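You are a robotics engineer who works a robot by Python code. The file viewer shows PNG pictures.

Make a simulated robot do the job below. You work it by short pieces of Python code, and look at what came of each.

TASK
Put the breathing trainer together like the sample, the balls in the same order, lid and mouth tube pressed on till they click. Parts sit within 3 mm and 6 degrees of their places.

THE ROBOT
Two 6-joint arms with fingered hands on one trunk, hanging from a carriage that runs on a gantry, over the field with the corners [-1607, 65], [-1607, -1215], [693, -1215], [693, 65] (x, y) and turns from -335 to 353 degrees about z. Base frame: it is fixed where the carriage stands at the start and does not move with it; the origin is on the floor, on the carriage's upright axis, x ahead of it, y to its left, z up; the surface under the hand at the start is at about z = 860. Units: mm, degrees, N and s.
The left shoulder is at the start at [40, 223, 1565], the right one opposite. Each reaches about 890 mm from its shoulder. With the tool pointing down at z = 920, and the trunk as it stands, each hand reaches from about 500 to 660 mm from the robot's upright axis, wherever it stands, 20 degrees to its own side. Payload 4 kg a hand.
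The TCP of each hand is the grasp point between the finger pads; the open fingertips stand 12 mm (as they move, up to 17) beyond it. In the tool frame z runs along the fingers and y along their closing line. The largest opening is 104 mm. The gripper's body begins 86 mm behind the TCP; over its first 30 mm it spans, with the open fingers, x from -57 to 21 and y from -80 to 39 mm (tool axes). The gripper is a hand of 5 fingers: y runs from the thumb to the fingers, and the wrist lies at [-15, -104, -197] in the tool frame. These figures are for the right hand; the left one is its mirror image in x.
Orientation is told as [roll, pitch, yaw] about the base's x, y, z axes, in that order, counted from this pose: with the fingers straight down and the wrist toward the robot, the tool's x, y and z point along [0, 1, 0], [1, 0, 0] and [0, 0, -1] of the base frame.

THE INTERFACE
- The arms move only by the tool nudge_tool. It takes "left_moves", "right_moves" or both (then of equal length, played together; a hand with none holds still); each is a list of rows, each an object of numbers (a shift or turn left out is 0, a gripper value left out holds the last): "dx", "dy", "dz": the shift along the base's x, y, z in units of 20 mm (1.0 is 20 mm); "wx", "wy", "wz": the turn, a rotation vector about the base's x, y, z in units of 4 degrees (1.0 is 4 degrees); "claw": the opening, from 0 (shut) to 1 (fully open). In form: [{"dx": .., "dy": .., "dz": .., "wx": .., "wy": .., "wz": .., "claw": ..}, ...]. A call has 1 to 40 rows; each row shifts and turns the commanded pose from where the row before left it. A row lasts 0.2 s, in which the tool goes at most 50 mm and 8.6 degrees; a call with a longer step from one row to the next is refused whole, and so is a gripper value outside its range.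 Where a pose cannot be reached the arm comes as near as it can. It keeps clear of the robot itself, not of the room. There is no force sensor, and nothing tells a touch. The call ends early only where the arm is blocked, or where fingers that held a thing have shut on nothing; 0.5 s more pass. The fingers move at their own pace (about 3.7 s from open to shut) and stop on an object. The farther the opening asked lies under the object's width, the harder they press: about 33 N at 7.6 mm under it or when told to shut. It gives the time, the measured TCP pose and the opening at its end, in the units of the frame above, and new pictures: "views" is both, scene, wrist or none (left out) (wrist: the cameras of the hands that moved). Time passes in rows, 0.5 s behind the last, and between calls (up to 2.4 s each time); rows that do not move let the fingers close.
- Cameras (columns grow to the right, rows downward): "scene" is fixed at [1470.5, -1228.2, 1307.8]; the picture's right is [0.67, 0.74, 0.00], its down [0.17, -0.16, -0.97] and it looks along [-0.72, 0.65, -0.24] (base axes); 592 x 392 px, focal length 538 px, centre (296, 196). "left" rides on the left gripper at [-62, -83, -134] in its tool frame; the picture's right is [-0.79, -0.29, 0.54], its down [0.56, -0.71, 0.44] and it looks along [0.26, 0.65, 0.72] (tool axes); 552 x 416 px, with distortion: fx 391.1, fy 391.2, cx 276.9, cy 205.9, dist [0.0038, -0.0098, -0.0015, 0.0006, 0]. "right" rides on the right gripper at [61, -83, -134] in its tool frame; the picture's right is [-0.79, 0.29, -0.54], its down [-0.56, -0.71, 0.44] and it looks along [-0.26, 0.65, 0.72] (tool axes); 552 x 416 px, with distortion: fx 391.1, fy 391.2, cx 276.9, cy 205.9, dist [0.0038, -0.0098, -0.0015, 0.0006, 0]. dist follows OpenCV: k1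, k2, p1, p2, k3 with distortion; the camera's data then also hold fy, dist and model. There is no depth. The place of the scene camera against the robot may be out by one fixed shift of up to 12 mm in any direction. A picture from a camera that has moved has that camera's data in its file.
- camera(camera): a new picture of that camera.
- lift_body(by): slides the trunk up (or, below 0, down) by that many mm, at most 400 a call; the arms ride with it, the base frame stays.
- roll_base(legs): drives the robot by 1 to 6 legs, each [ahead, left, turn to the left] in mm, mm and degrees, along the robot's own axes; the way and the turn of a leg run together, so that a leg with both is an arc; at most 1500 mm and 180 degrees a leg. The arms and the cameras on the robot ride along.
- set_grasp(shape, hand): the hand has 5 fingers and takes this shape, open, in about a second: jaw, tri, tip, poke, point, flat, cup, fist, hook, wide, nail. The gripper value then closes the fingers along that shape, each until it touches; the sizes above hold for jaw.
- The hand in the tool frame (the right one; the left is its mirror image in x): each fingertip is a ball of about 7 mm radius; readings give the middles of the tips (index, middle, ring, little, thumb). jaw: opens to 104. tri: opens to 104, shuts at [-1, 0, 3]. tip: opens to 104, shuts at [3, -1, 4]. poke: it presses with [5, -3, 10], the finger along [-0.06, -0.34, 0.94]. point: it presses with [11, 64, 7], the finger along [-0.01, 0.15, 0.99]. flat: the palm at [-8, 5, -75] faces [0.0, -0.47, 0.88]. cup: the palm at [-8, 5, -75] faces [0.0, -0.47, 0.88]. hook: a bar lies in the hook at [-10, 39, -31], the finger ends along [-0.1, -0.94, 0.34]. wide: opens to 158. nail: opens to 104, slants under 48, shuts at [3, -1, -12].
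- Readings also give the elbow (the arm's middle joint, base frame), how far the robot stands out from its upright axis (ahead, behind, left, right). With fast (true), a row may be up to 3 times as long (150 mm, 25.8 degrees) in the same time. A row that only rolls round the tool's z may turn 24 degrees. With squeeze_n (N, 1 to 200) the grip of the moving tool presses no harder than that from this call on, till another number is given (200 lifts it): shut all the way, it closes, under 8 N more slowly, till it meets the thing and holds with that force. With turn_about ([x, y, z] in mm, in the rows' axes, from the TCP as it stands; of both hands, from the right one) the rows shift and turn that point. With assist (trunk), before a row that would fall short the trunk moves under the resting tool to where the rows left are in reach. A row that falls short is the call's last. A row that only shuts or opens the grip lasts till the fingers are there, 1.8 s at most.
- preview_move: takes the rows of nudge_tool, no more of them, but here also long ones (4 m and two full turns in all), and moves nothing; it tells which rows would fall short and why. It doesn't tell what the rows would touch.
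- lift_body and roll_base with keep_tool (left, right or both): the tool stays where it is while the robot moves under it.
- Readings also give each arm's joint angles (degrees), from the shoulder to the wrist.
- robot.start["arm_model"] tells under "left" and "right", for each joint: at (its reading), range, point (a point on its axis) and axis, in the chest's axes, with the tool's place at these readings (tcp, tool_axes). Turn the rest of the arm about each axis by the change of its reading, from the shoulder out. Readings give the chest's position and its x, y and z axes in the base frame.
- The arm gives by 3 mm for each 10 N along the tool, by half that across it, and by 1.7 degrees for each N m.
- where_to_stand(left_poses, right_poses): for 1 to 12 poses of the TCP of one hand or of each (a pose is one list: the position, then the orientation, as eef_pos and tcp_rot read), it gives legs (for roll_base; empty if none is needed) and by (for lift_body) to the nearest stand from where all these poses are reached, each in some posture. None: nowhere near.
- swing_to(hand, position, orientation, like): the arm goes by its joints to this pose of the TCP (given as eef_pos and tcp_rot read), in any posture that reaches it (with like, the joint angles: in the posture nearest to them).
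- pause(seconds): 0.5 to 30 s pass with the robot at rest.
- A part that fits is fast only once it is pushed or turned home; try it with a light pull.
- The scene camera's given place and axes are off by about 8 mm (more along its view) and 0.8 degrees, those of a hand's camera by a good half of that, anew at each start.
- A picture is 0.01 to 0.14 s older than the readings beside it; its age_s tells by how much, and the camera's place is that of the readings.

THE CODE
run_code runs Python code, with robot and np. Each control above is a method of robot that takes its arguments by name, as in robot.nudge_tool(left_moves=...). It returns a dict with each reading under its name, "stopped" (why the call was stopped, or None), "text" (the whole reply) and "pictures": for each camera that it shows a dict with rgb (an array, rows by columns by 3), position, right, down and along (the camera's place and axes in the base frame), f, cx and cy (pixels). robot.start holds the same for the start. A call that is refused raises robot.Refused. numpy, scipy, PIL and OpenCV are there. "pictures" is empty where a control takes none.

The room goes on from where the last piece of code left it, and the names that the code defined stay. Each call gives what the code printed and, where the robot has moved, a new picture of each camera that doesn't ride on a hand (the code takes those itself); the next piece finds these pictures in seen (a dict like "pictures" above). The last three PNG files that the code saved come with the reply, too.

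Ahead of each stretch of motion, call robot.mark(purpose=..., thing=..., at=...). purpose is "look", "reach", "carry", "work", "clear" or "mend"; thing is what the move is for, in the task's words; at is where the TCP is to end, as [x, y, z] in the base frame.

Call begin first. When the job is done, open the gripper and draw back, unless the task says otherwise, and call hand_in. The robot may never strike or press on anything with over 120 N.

Request:
begin()

```text
The code runs in /workdir/runs/start0.
time: 0.0
left_eef_pos: [381.5, 347.6, 1104.7]
left_tcp_rot: [0.1, 0.0, 0.1]
left_width: 103.7
left_shape: jaw
left_fingertips: [[-11.8, 57.3, 2.6], [10.4, 58.9, 3.7], [31.5, 59.3, -0.1], [55.0, 55.2, -18.1], [-0.1, -58.4, 1.8]]
left_joint angles: [-19.9, 23.8, 0.0, 124.2, 13.9, -65.7, 14.4]
left_elbow: [-34.8, 362.5, 1259.1]
right_eef_pos: [254.9, -370.6, 1106.1]
right_tcp_rot: [-0.2, -0.1, -0.1]
right_width: 103.8
right_shape: jaw
right_fingertips: [[11.5, 58.5, 3.3], [-9.5, 59.2, 4.3], [-31.1, 58.8, -0.3], [-54.8, 54.8, -17.9], [-1.0, -58.5, 2.9]]
right_joint angles: [-55.9, 49.8, 0.0, 131.5, -3.4, -39.7, 52.4]
right_elbow: [-128.8, -488.7, 1412.5]
trunk travel left (down, up): [-738.0, 62.0]
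robot x, y, heading: [-1.1, 0.8, 0.1]
stands out: [457.0, 205.0, 430.0, 567.0]
chest position: [0.4, 0.2, 1564.3]
chest axes: [[1.0, 0.0, 0.0], [0.0, 1.0, 0.0], [0.0, 0.0, 1.0]]
at 0 s; pictures: scene
```

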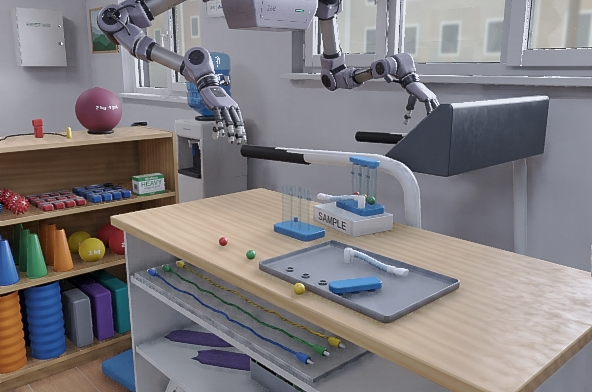

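```python
from PIL import Image
import json
print(robot.start.keys())
print(robot.start['arm_model'])
P={}
for c in ['scene','left','right']:
    r=robot.camera(camera=c)
    p=r['pictures'][c]; P[c]=p
    print(c,{k:v for k,v in p.items() if k!='rgb'})
im=Image.fromarray(P['scene']['rgb'])
im.crop((200,130,480,335)).resize((1400,1025),Image.LANCZOS).save('s.png')
Image.fromarray(P['left']['rgb']).save('l.png')
Image.fromarray(P['right']['rgb']).save('r.png')
```

```text
dict_keys(['stopped', 'text', 'time', 'left_eef_pos', 'left_tcp_rot', 'left_width', 'left_shape', 'left_fingertips', 'left_joint angles', 'left_elbow', 'right_eef_pos', 'right_tcp_rot', 'right_width', 'right_shape', 'right_fingertips', 'right_joint angles', 'right_elbow', 'trunk travel left (down, up)', 'robot x, y, heading', 'stands out', 'chest position', 'chest axes', 'pictures', 'arm_model'])
{'left': {'at': [-19.85, 23.77, 0.0, 124.19, 13.95, -65.67, 14.42], 'range': [[-66.0, 170.0], [-23.0, 147.0], [0.0, 0.0], [2.0, 144.0], [-164.0, 164.0], [-115.0, 115.0], [-172.0, 172.0]], 'point': [[40.0, 152.4, 0.0], [40.0, 223.0, 0.0], [7.9, 264.6, -88.8], [-38.5, 361.7, -306.5], [63.9, 349.4, -313.8], [276.4, 362.4, -261.8], [309.5, 362.5, -305.7]], 'axis': [[0.0, -1.0, 0.0], [0.9406, 0.0, -0.3396], [0.0, 0.0, 0.0], [-0.1369, -0.9152, -0.3792], [-0.9527, 0.2265, -0.2028], [-0.1983, -0.9685, -0.1504], [-0.6025, -0.0006, 0.7981]], 'slides': [False, False, False, False, False, False, False], 'tcp': [381.0, 347.6, -458.9], 'tool_axes': [[-0.0004, 1.0, 0.0004], [1.0, 0.0004, 0.0008], [0.0008, 0.0004, -1.0]]}, 'right': {'at': [-55.86, 49.81, 0.0, 131.51, -3.39, -39.69, 52.38], 'range': [[-66.0, 170.0], [-23.0, 147.0], [0.0, 0.0], [2.0, 144.0], [-164.0, 164.0], [-115.0, 115.0], [-172.0, 172.0]], 'point': [[40.0, -152.3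, 0.0], [40.0, -223.0, 0.0], [-15.1, -301.9, -37.4], [-126.8, -485.9, -149.7], [-51.1, -453.2, -212.0], [151.1, -385.0, -262.0], [184.2, -385.0, -305.9]], 'axis': [[0.0, -1.0, 0.0], [-0.5612, 0.0, 0.8277], [0.0, 0.0, 0.0], [0.6323, -0.6453, 0.4287], [0.7742, 0.5063, -0.3798], [0.6329, -0.6104, 0.4764], [0.6017, 0.0005, -0.7987]], 'slides': [False, False, False, False, False, False, False], 'tcp': [255.5, -369.9, -459.2], 'tool_axes': [[-0.0004, 1.0, 0.0003], [1.0, 0.0004, -0.0001], [-0.0001, 0.0003, -1.0]]}}
scene {'position': array([ 1470.5, -1228.2,  1307.8]), 'right': array([0.6739, 0.7388, 0.    ]), 'down': array([ 0.1745, -0.1592, -0.9717]), 'along': array([-0.7179,  0.6548, -0.2362]), 'f': 538.5, 'cx': 296.0, 'cy': 196.0, 'age_s': 0.096}
left {'position': array([ 296.8,  284.4, 1238.9]), 'right': array([-0.2875, -0.7876, -0.545 ]), 'down': array([-0.7055,  0.559 , -0.4356]), 'along': array([ 0.6478,  0.2593, -0.7164]), 'f': 391.1, 'cx': 276.9, 'cy': 205.9, 'fy': 391.2, 'dist': array([ 0.0038, -0.0098, -0.0015,  0.0006,  0.    ]), 'model': 'radial', 'age_s': 0.094}
right {'position': array([ 173.2, -308.3, 1238.9]), 'right': array([ 0.2889, -0.7889,  0.5424]), 'down': array([-0.7059, -0.5582, -0.4361]), 'along': array([ 0.6468, -0.2569, -0.7181]), 'f': 391.1, 'cx': 276.9, 'cy': 205.9, 'fy': 391.2, 'dist': array([ 0.0038, -0.0098, -0.0015,  0.0006,  0.    ]), 'model': 'radial', 'age_s': 0.098}
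at 0 s; pictures: s.png, l.png, r.png
```

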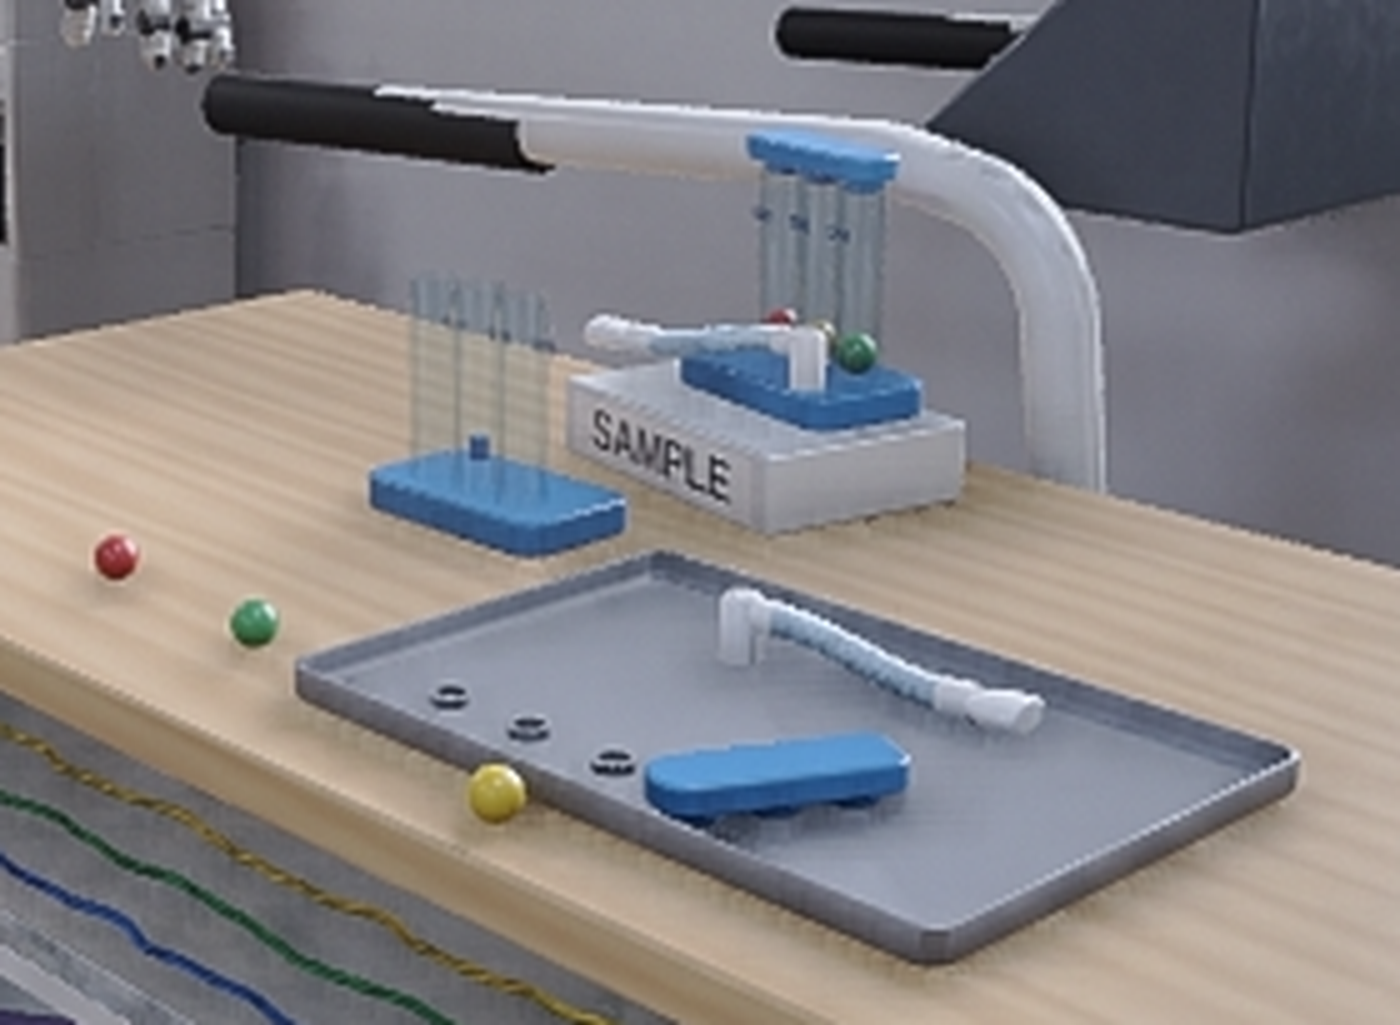

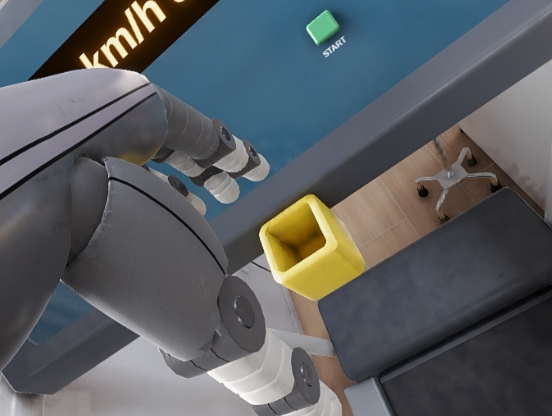

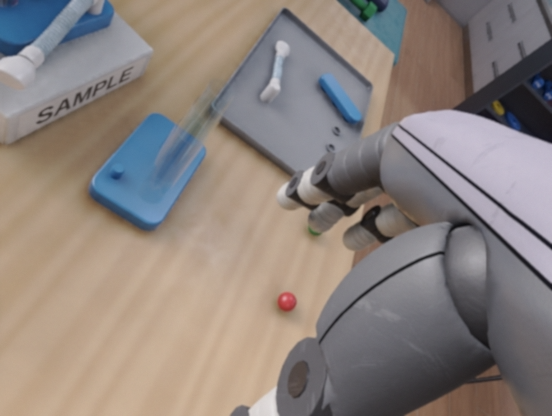

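```python
import cv2
from scipy.spatial.transform import Rotation as Rot
from scipy.optimize import least_squares
np.set_printoptions(precision=1,suppress=True,linewidth=160)
def ray(p,u,v):
    K=np.array([[p['f'],0,p['cx']],[0,p.get('fy',p['f']),p['cy']],[0,0,1.]])
    x,y=cv2.undistortPoints(np.array([[[u,v]]],float),K,np.array(p.get('dist',np.zeros(5)),float))[0,0]
    d=x*p['right']+y*p['down']+p['along']
    return np.array(p['position'],float),d/np.linalg.norm(d)
def onz(p,u,v,z):
    o,d=ray(p,u,v); return o+d*(z-o[2])/d[2]
def proj(p,X):
    X=np.atleast_2d(np.array(X,float))-p['position']
    Xc=np.stack([X@p['right'],X@p['down'],X@p['along']],1)
    K=np.array([[p['f'],0,p['cx']],[0,p.get('fy',p['f']),p['cy']],[0,0,1.]])
    return cv2.projectPoints(Xc,np.zeros(3),np.zeros(3),K,np.array(p.get('dist',np.zeros(5)),float))[0][:,0]
def tri(obs):
    A=np.zeros((3,3));b=np.zeros(3);rs=[]
    for p,u,v in obs:
        o,d=ray(p,u,v);M=np.eye(3)-np.outer(d,d);A+=M;b+=M@o;rs.append((o,M))
    X=np.linalg.solve(A,b)
    return X,[round(float(np.linalg.norm(M@(X-o))),1) for o,M in rs]
def crop(p,box,s,name,grid=True,pts=None):
    from PIL import ImageDraw
    rgb=p['rgb'] if isinstance(p,dict) else p
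    x0,y0,x1,y1=box
    im=Image.fromarray(rgb).crop(box).resize(((x1-x0)*s,(y1-y0)*s),Image.BICUBIC)
    d=ImageDraw.Draw(im)
    if grid:
        st=10 if s>=5 else 20 if s>=3 else 50
        for x in range((x0//st+1)*st,x1,st):
            X=(x-x0+.5)*s; d.line([(X,0),(X,8)],fill='red'); d.text((X-8,9),str(x),fill='red')
        for y in range((y0//st+1)*st,y1,st):
            Y=(y-y0+.5)*s; d.line([(0,Y),(8,Y)],fill='red'); d.text((10,Y-5),str(y),fill='red')
    if pts is not None:
        for u,v in pts:
            X=(u-x0+.5)*s;Y=(v-y0+.5)*s; d.ellipse([X-1.2,Y-1.2,X+1.2,Y+1.2],fill='magenta')
    im.save(name); return im
S=P['scene'];R0=P['right']
def sc(X,Y): return (S,200+X/5-.5,130+Y/5-.5)
print('red',tri([sc(116,557),(R0,287,301)]))
print('port',tri([sc(479,438),(R0,117,169)]))
print('elbow top',tri([sc(738,595),(R0,283,46)]))
print('tray corner',tri([sc(1295,755),(R0,285,9)]))
for n,(X,Y,z) in dict(red=(116,557,870),green=(254,622,870),yellow=(497,793,870),b1=(372,500,860),b2=(530,557,860),b3=(628,528,860),t1=(297,695,860),t2=(935,965,860),t3=(1298,790,860),s1=(765,535,860),s2=(965,495,860),s3=(568,448,860),tab1=(310,290,860),tab2=(0,640,860),tab3=(860,1020,860),tab4=(1400,570,860)).items():
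    print(n,onz(*sc(X,Y),z))
crop(R0,(0,0,276,240),5,'a.png');crop(R0,(200,0,400,200),6,'b.png');crop(S,(265,150,400,245),10,'c.png')
```

```text
red (array([ 389.2, -492.8,  876.5]), [0.3, 0.3])
port (array([ 402.8, -260.7,  895.7]), [3.1, 3.1])
elbow top (array([ 702.4, -347.3,  919. ]), [23.3, 23.3])
tray corner (array([ 934.6, -298.9,  876.8]), [7.4, 7.4])
red [ 373.2 -481.6  870. ]
green [ 498.6 -489.3  870. ]
yellow [ 725.8 -541.1  870. ]
b1 [ 361.4 -300.5  860. ]
b2 [ 494.4 -304.2  860. ]
b3 [ 494.2 -230.9  860. ]
t1 [ 566.6 -517.5  860. ]
t2 [ 927.1 -513.2  860. ]
t3 [ 930.3 -278.   860. ]
s1 [ 552.4 -185.2  860. ]
s2 [579.6 -47.2 860. ]
s3 [ 360.2 -146.2  860. ]
tab1 [-78.2   8.5 860. ]
tab2 [ 414.5 -577.8  860. ]
tab3 [ 935.3 -564.6  860. ]
tab4 [812.7  13.3 860. ]
at 0 s; pictures: a.png, b.png, c.png
```

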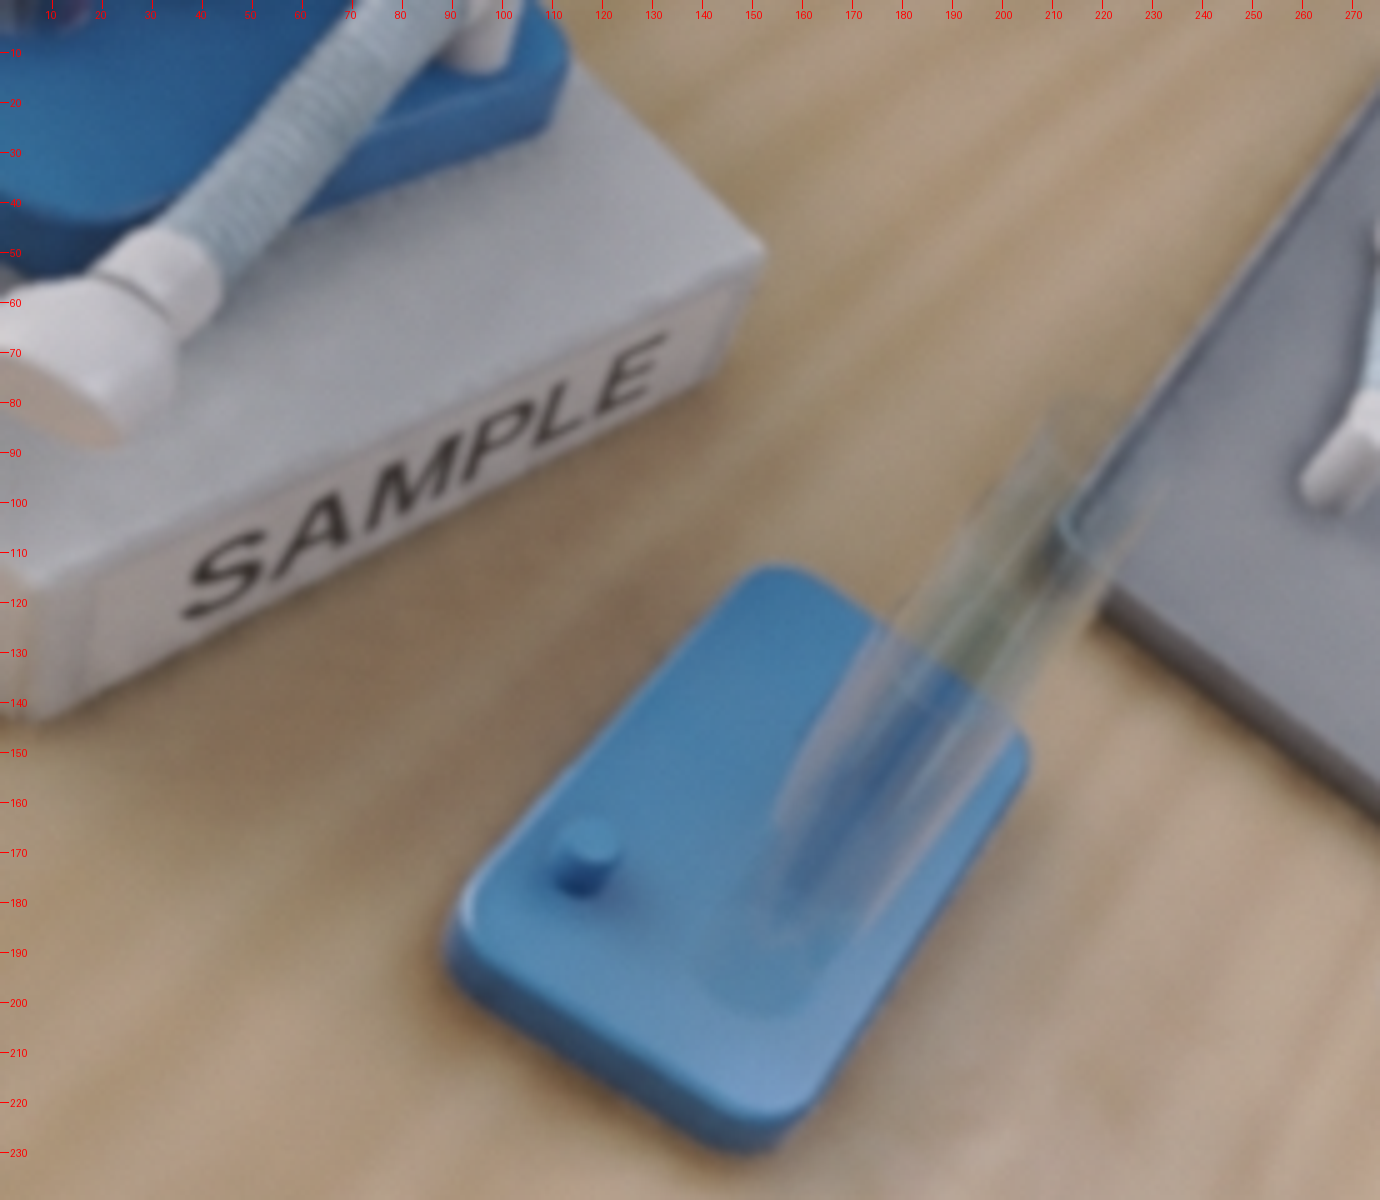

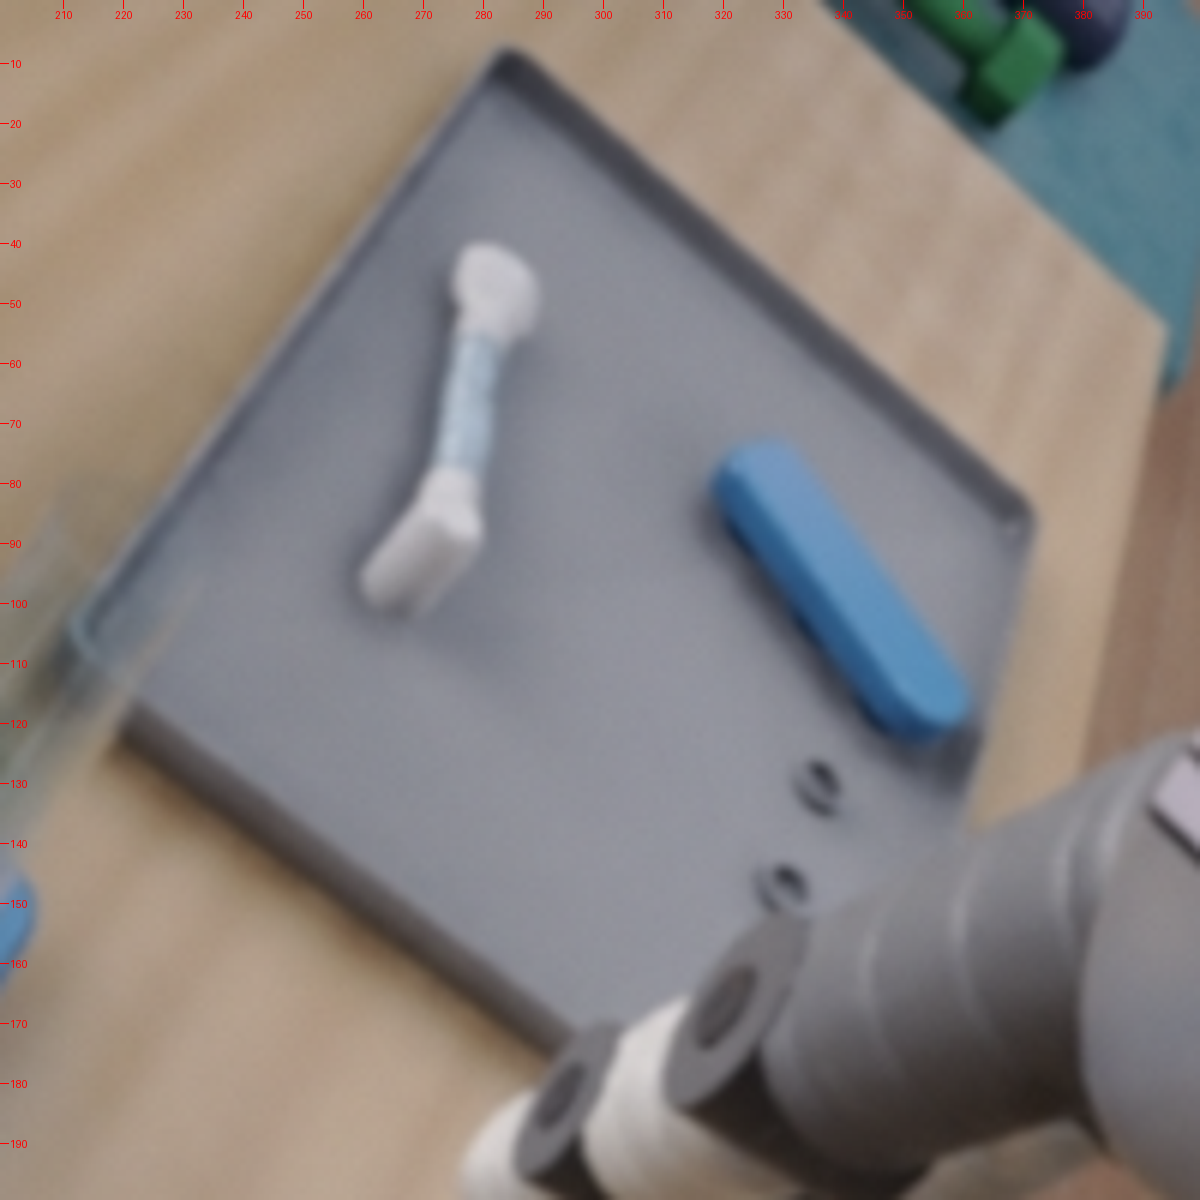

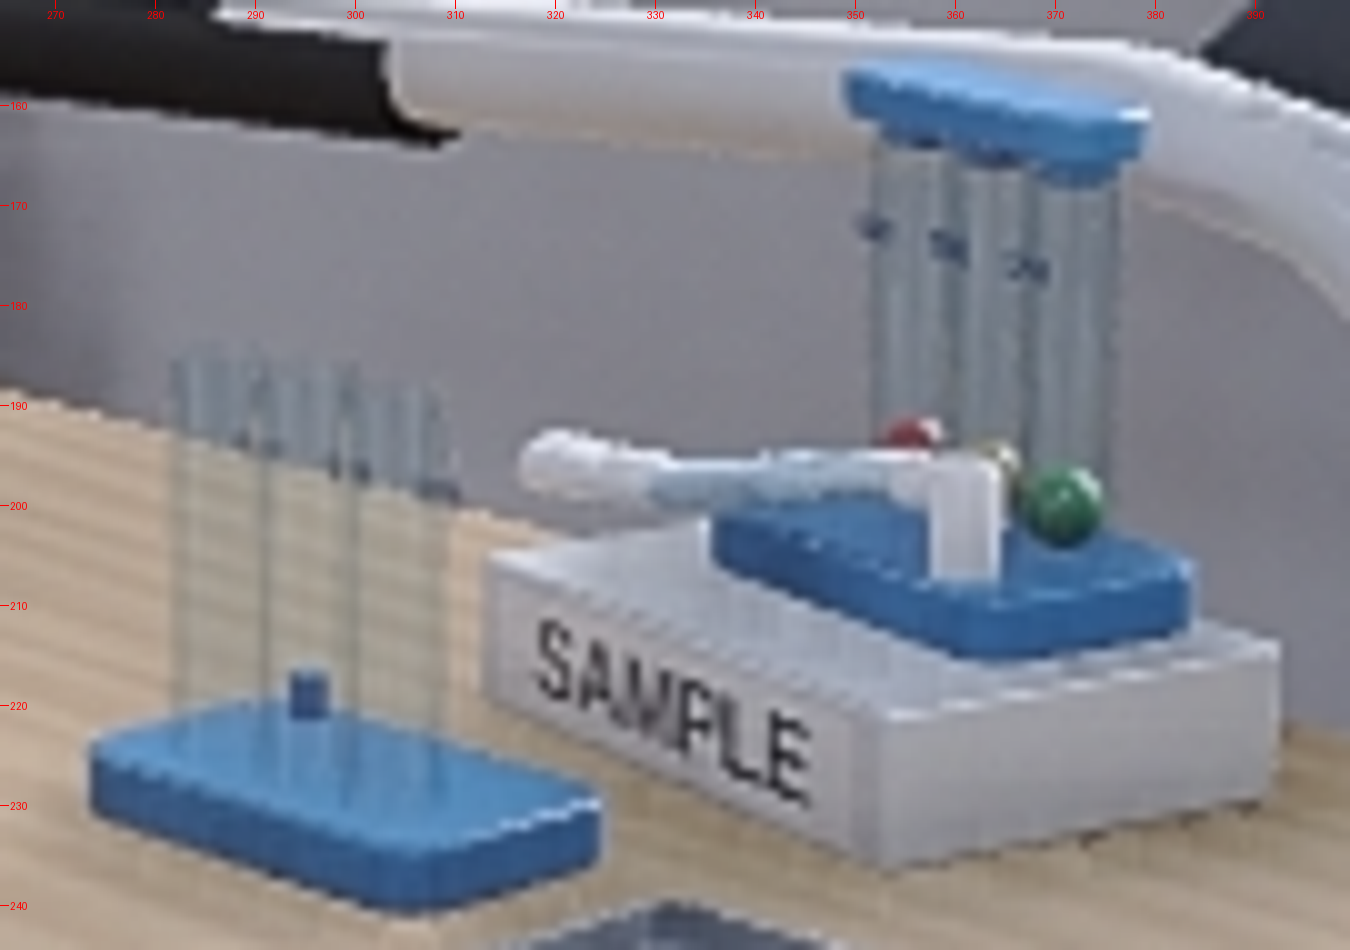

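```python
def ra(X,Y): return (R0,X/5-.5,Y/5-.5)
def rb(X,Y): return (R0,200+X/6-.5,Y/6-.5)
def s10(X,Y): return (S,265+X/10-.5,150+Y/10-.5)
print('red',onz(R0,287,301,870))
print('port top',onz(*ra(592,842),892),onz(*s10(309,674),892))
print('port foot',onz(*ra(580,875),880),onz(*s10(309,715),880))
print('elbow top',tri([sc(738,597),rb(452,525)]))
print('elbow foot',tri([sc(738,660),rb(388,588)]))
print('mouth end',tri([sc(1030,713),rb(500,272)]))
print('ring3',tri([sc(613,765),rb(820,787)]));print('ring2',tri([sc(528,729),rb(782,890)]))
print('plinth top corner',tri([s10(885,715),ra(762,250)]));print('plinth foot corner',tri([s10(885,868),ra(715,375)]))
print('plinth top corner2',tri([s10(485,560),ra(40,585)]));print('plinth foot corner2',tri([s10(485,712),ra(40,720)]))
print('sample elbow foot',tri([s10(965,578),ra(475,48)]));print('sample mouth',tri([s10(535,462),ra(40,400)]))
print('lid end1',tri([sc(675,770),rb(935,705)]));print('lid end2',tri([sc(880,745),rb(760,455)]))
print('tray corner near',tri([sc(660,550),rb(75,625)]))
print(robot.start['text'])
crop(S,(330,20,592,260),5,'a.png');crop(S,(90,0,340,200),5,'b.png')
```

```text
red [ 392.9 -496.4  870. ]
port top [ 404.5 -262.7  892. ] [ 389.9 -244.8  892. ]
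port foot [ 404.3 -263.4  880. ] [ 389.9 -244.9  880. ]
elbow top (array([ 681. , -354.2,  895.1]), [4.5, 4.5])
elbow foot (array([ 682.3, -353. ,  865.5]), [3.0, 3.0])
mouth end (array([ 828.7, -332.1,  874.5]), [5.8, 5.8])
ring3 (array([ 733.3, -487.2,  867.4]), [3.9, 3.9])
ring2 (array([ 681.6, -486. ,  868.1]), [3.0, 3.0])
plinth top corner (array([ 565.2, -204. ,  906.9]), [4.2, 4.2])
plinth foot corner (array([ 566. , -204.7,  864.6]), [5.3, 5.3])
plinth top corner2 (array([ 378.3, -167.6,  907.8]), [2.6, 2.6])
plinth foot corner2 (array([ 380.4, -168.4,  862.7]), [1.8, 1.8])
sample elbow foot (array([ 538. , -141.7,  927.1]), [4.6, 4.6])
sample mouth (array([ 389.2, -158. ,  937.6]), [2.5, 2.5])
lid end1 (array([ 782.5, -505.4,  884.2]), [6.7, 6.7])
lid end2 (array([ 823.5, -425.3,  885.4]), [4.6, 4.6])
tray corner near (array([ 578.7, -296.7,  881.5]), [2.2, 2.2])
time: 0.0
left_eef_pos: [381.5, 347.6, 1104.7]
left_tcp_rot: [0.1, 0.0, 0.1]
left_width: 103.7
left_shape: jaw
left_fingertips: [[-11.8, 57.3, 2.6], [10.4, 58.9, 3.7], [31.5, 59.3, -0.1], [55.0, 55.2, -18.1], [-0.1, -58.4, 1.8]]
left_joint angles: [-19.9, 23.8, 0.0, 124.2, 13.9, -65.7, 14.4]
left_elbow: [-34.8, 362.5, 1259.1]
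right_eef_pos: [254.9, -370.6, 1106.1]
right_tcp_rot: [-0.2, -0.1, -0.1]
right_width: 103.8
right_shape: jaw
right_fingertips: [[11.5, 58.5, 3.3], [-9.5, 59.2, 4.3], [-31.1, 58.8, -0.3], [-54.8, 54.8, -17.9], [-1.0, -58.5, 2.9]]
right_joint angles: [-55.9, 49.8, 0.0, 131.5, -3.4, -39.7, 52.4]
right_elbow: [-128.8, -488.7, 1412.5]
trunk travel left (down, up): [-738.0, 62.0]
robot x, y, heading: [-1.1, 0.8, 0.1]
stands out: [457.0, 205.0, 430.0, 567.0]
chest position: [0.4, 0.2, 1564.3]
chest axes: [[1.0, 0.0, 0.0], [0.0, 1.0, 0.0], [0.0, 0.0, 1.0]]
at 0 s; pictures: a.png, b.png
```

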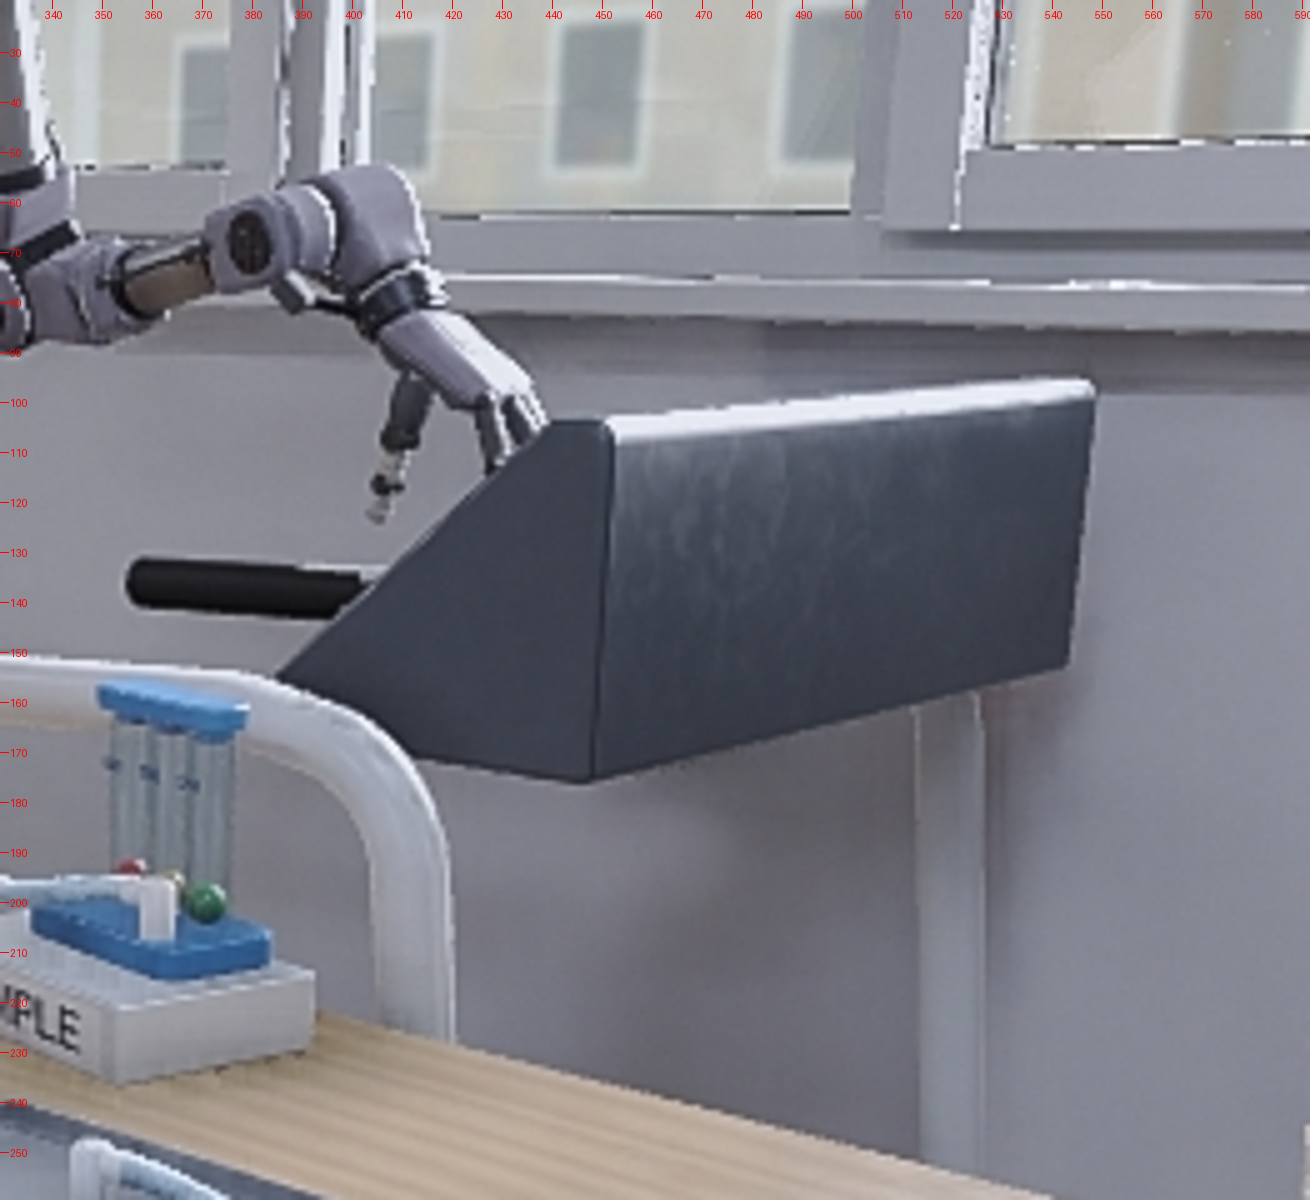

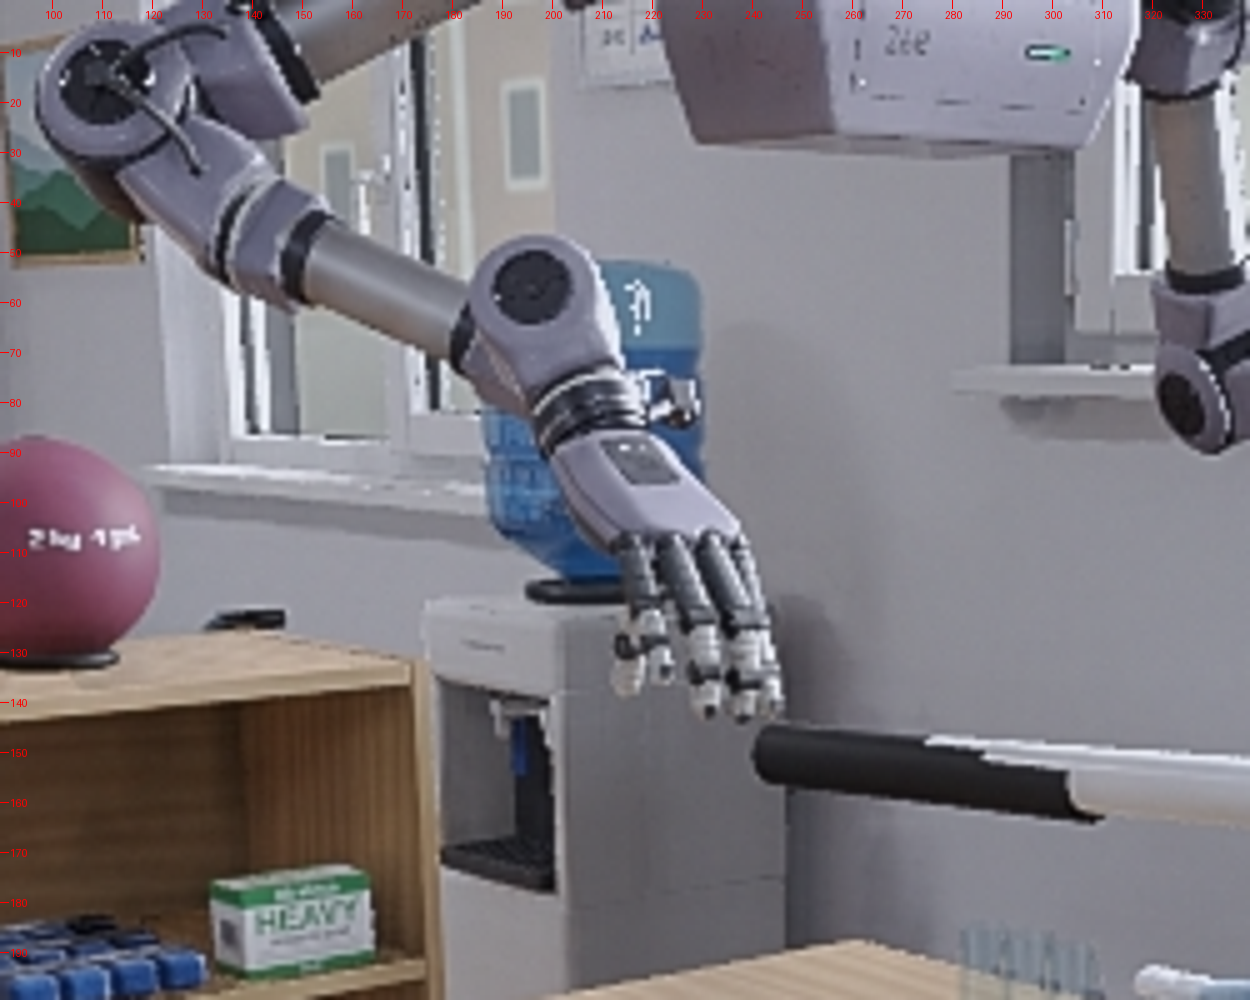

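```python
AM=robot.start['arm_model']
T0=np.array([[0,1,0],[1,0,0],[0,0,-1.]]).T
def rpy2R(rpy): return Rot.from_euler('xyz',rpy,degrees=True).as_matrix()@T0
def R2rpy(R): return Rot.from_matrix(R@T0.T).as_euler('xyz',degrees=True)
def rv(ax,deg): 
    ax=np.array(ax,float); return cv2.Rodrigues(ax/np.linalg.norm(ax)*np.radians(deg))[0]
def Rz(d): return rv([0,0,1],d)
IDX=[0,1,3,4,5,6]
def fk(side,q,full=False):
    m=AM[side];R=np.eye(3);t=np.zeros(3);pts=[];axs=[]
    for i in IDX:
        a=np.array(m['axis'][i]);p=np.array(m['point'][i])
        pts.append(R@p+t);axs.append(R@a)
        Ri=rv(a,q[i]-m['at'][i]); t=t+R@(p-Ri@p); R=R@Ri
    X=R@np.array(m['tcp'])+t; RR=R@np.array(m['tool_axes']).T
    return (X,RR,np.array(pts),np.array(axs)) if full else (X,RR)
def ik(side,X,R,stand,q0=None,n=60):
    x,y,h,z=stand; Rb=Rz(h); Xc=Rb.T@(np.array(X,float)-[x,y,z]); Rc=Rb.T@R
    m=AM[side]; q=np.array(m['at'] if q0 is None else q0,float); rg=np.array(m['range'])
    for it in range(n):
        p,RR,pts,axs=fk(side,q,True)
        e=np.r_[Xc-p,300*cv2.Rodrigues(Rc@RR.T)[0].ravel()]
        if np.linalg.norm(e)<.3: break
        J=np.vstack([np.cross(axs,p-pts).T,300*axs.T])
        dq=np.degrees(J.T@np.linalg.solve(J@J.T+100*np.eye(6),e))
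        dq*=min(1,20/np.abs(dq).max()); q[IDX]+=dq; q=np.clip(q,rg[:,0],rg[:,1])
    mar=min(np.min((q-rg[:,0])[IDX]),np.min((rg[:,1]-q)[IDX]))
    return q,float(np.linalg.norm(e)),mar
RC=rv([0,1,0],-35)@rpy2R([0,0,90])
keys=dict(red=([393,-496,872],rpy2R([0,0,20])),tube=([440,-300,1020],rpy2R([0,0,40])),green=([515,-503,872],rpy2R([0,0,20])),yellow=([740,-552,872],rpy2R([0,0,0])),lid=([803,-465,880],rpy2R([0,0,-27])),lidp=([441,-300,1020],rpy2R([0,0,88])),el=([681,-354,890],Rz(8)@RC),elp=([404,-263,905],Rz(15)@RC))
res=[]
import itertools,time
t=time.time()
for st in itertools.product([0,100,200,300],[-100,-250,-400,-550,-700],[0,20,40,60],[1564,1500]):
    q=None;ms=[]
    for k,(X,R) in keys.items():
        q,e,mar=ik('right',X,R,st,None,25); ms.append(min(mar,abs(q[5])+5,q[3]-20) if e<1 else -e)
        if e>1: break
    res.append((min(ms),st,np.array(ms)))
res.sort(key=lambda r:-r[0])
for r in res[:15]: print(r)
print(time.time()-t)
a=robot.camera(camera='right')['pictures']['right']['rgb'].astype(float);print(np.std(a-R0['rgb']))
```

```text
(np.float64(11.27627733536923), (300, -100, 0, 1564), array([17.7, 11.3, 29. , 33.4, 26.3, 13.3, 35.6, 19.3]))
(np.float64(9.691527825768858), (200, -100, 20, 1564), array([14.9,  9.7, 13.4, 24.2, 15.4, 15.2, 36.5, 18.3]))
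(np.float64(9.01124228428884), (0, -400, 60, 1500), array([12.9, 15.9, 19.5, 28.9,  9. , 15.5, 21.8, 23. ]))
(np.float64(6.6499849100237185), (100, -400, 60, 1564), array([15.4,  6.6, 21.7, 24.3, 23.9, 18.3, 16.1,  9.2]))
(np.float64(5.172399408939164), (100, -250, 40, 1500), array([ 5.2,  6.2, 15.7, 28.3, 36.1,  6. , 31.9, 19.9]))
(np.float64(4.82364055748323), (200, -100, 0, 1500), array([20.8,  4.8, 40.9, 30.9, 15.5, 10.5, 37.1, 26.6]))
(np.float64(0.519290762104287), (100, -400, 60, 1500), array([ 7.2,  0.5, 13.3, 28.8, 47.4,  6.6, 18.6,  4.9]))
(-1.807936185842125, (300, -250, 20, 1500), array([-1.8]))
(-3.2549721223888555, (100, -100, 20, 1500), array([ 6.4,  9. , 21.7, 13.2, -3.3]))
(-4.601247165967397, (200, -400, 20, 1500), array([-4.6]))
(-7.522767115065065, (200, -250, 40, 1564), array([ 3.7, -7.5]))
(-9.012866438920188, (300, -100, 0, 1500), array([ 6.8, -9. ]))
(-11.302641100621184, (100, -250, 40, 1564), array([ 11.7,  18.8, -11.3]))
(-11.46328887791218, (100, -250, 20, 1500), array([ 21.2, -11.5]))
(-13.610922739137013, (100, -250, 60, 1564), array([-13.6]))
1.0116183757781982
2.583338340367723
at 0 s; pictures: none, as the robot has not moved
```

```python
VIEWS={}
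def snap(c,n=12,name=None):
    rs=[robot.camera(camera=c) for i in range(n)]
    ps=[r['pictures'][c] for r in rs]
    p=dict(ps[-1]); p['f32']=np.mean([q['rgb'].astype(np.float32) for q in ps],0); p['rgb']=p['f32'].round().astype(np.uint8)
    if name: VIEWS[name]=p
    return p
t=time.time(); R0=snap('right',12,'r0'); S=snap('scene',12,'s0'); print(time.time()-t)
def enh(p,sig=8,g=4):
    a=p['f32'];b=cv2.GaussianBlur(a,(0,0),sig); return np.clip(b+(a-b)*g,0,255).astype(np.uint8)
crop(enh(R0),(80,60,260,240),6,'a.png');crop(S,(320,235,420,305),12,'b.png');crop(S,(265,150,400,245),10,'c.png')
keys2=dict(red=[([393,-496,872],rpy2R([0,0,y])) for y in (0,30,60)],tube=[([440,-300,1020],rpy2R([0,0,y])) for y in (30,60,90)],green=[([515,-503,872],rpy2R([0,0,y])) for y in (0,30,60)],yellow=[([740,-552,872],rpy2R([0,0,y])) for y in (0,15)],lid=[([803,-465,880],rpy2R([0,0,-27]))],lidp=[([441,-300,1020],rpy2R([0,0,88]))],el=[([681,-354,890],Rz(8)@RC)],elp=[([404,-263,905],Rz(15)@RC)])
res=[]
for st in itertools.product([0,75,150,225,300],[-400,-475,-550,-625,-700,-775],[30,45,60,75,90],[1564,1500,1440]):
    ms=[]
    for k,L in keys2.items():
        b=-999
        for X,R in L:
            q,e,mar=ik('right',X,R,st,None,25); b=max(b,min(mar,abs(q[5])+5,q[3]-20) if e<1 else -e)
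        ms.append(b)
        if b<0: break
    res.append((min(ms),st,np.array(ms)))
res.sort(key=lambda r:-r[0])
for r in res[:15]: print(r)
```

```text
9.122059345245361
(np.float64(19.987167154568777), (75, -775, 90, 1440), array([22.7, 32.5, 36.1, 34.9, 29.6, 29.9, 32.9, 20. ]))
(np.float64(18.706211758434577), (0, -625, 75, 1440), array([24.8, 22.5, 36.3, 40.5, 20.1, 21.1, 29. , 18.7]))
(np.float64(18.50747563187204), (0, -700, 90, 1440), array([26.4, 23.8, 30. , 23.1, 18.5, 23.6, 18.9, 32.4]))
(np.float64(17.96529501002039), (75, -700, 90, 1500), array([23.9, 29.3, 33.7, 31.1, 26.7, 26.7, 18. , 20.7]))
(np.float64(17.40580526316132), (75, -700, 90, 1440), array([20.6, 22.8, 32.2, 17.4, 41.2, 17.5, 28. , 19.3]))
(np.float64(16.88166992451228), (75, -550, 90, 1564), array([17. , 25.9, 22. , 25.8, 21. , 21.7, 16.9, 21.5]))
(np.float64(14.689114536999018), (150, -625, 90, 1564), array([18.8, 26.6, 24.7, 28.2, 35.7, 26.8, 14.7, 15.2]))
(np.float64(13.79674842586244), (150, -550, 90, 1564), array([13.8, 20.7, 21.8, 20.2, 39.2, 20.9, 19.2, 16.4]))
(np.float64(13.046150621840335), (75, -625, 90, 1500), array([17.8, 24.5, 24.6, 19.2, 40.1, 18.2, 13. , 20.6]))
(np.float64(12.732566178346206), (75, -400, 60, 1564), array([19.3, 21.5, 26.1, 22. , 13.1, 19.9, 17.3, 12.7]))
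(np.float64(12.626768110359762), (0, -550, 75, 1440), array([21.7, 16.6, 22.4, 24.8, 34.7, 12.6, 19.2, 22.1]))
(np.float64(12.406080002901348), (150, -700, 90, 1564), array([15.6, 27.1, 25.7, 38.3, 22.4, 26.5, 12.4, 15.5]))
(np.float64(11.751643132181727), (0, -475, 60, 1440), array([21.8, 13.9, 28.5, 44.5, 28.3, 11.8, 31.8, 14.2]))
(np.float64(10.79973045106408), (0, -400, 45, 1440), array([23.7, 13.8, 35.7, 47.2, 14.6, 13.7, 44.6, 10.8]))
(np.float64(10.456288248714008), (150, -775, 90, 1500), array([10.5, 27. , 31.5, 41.3, 30.9, 26.5, 28.5, 12.7]))
at 0 s; pictures: a.png, b.png, c.png
```

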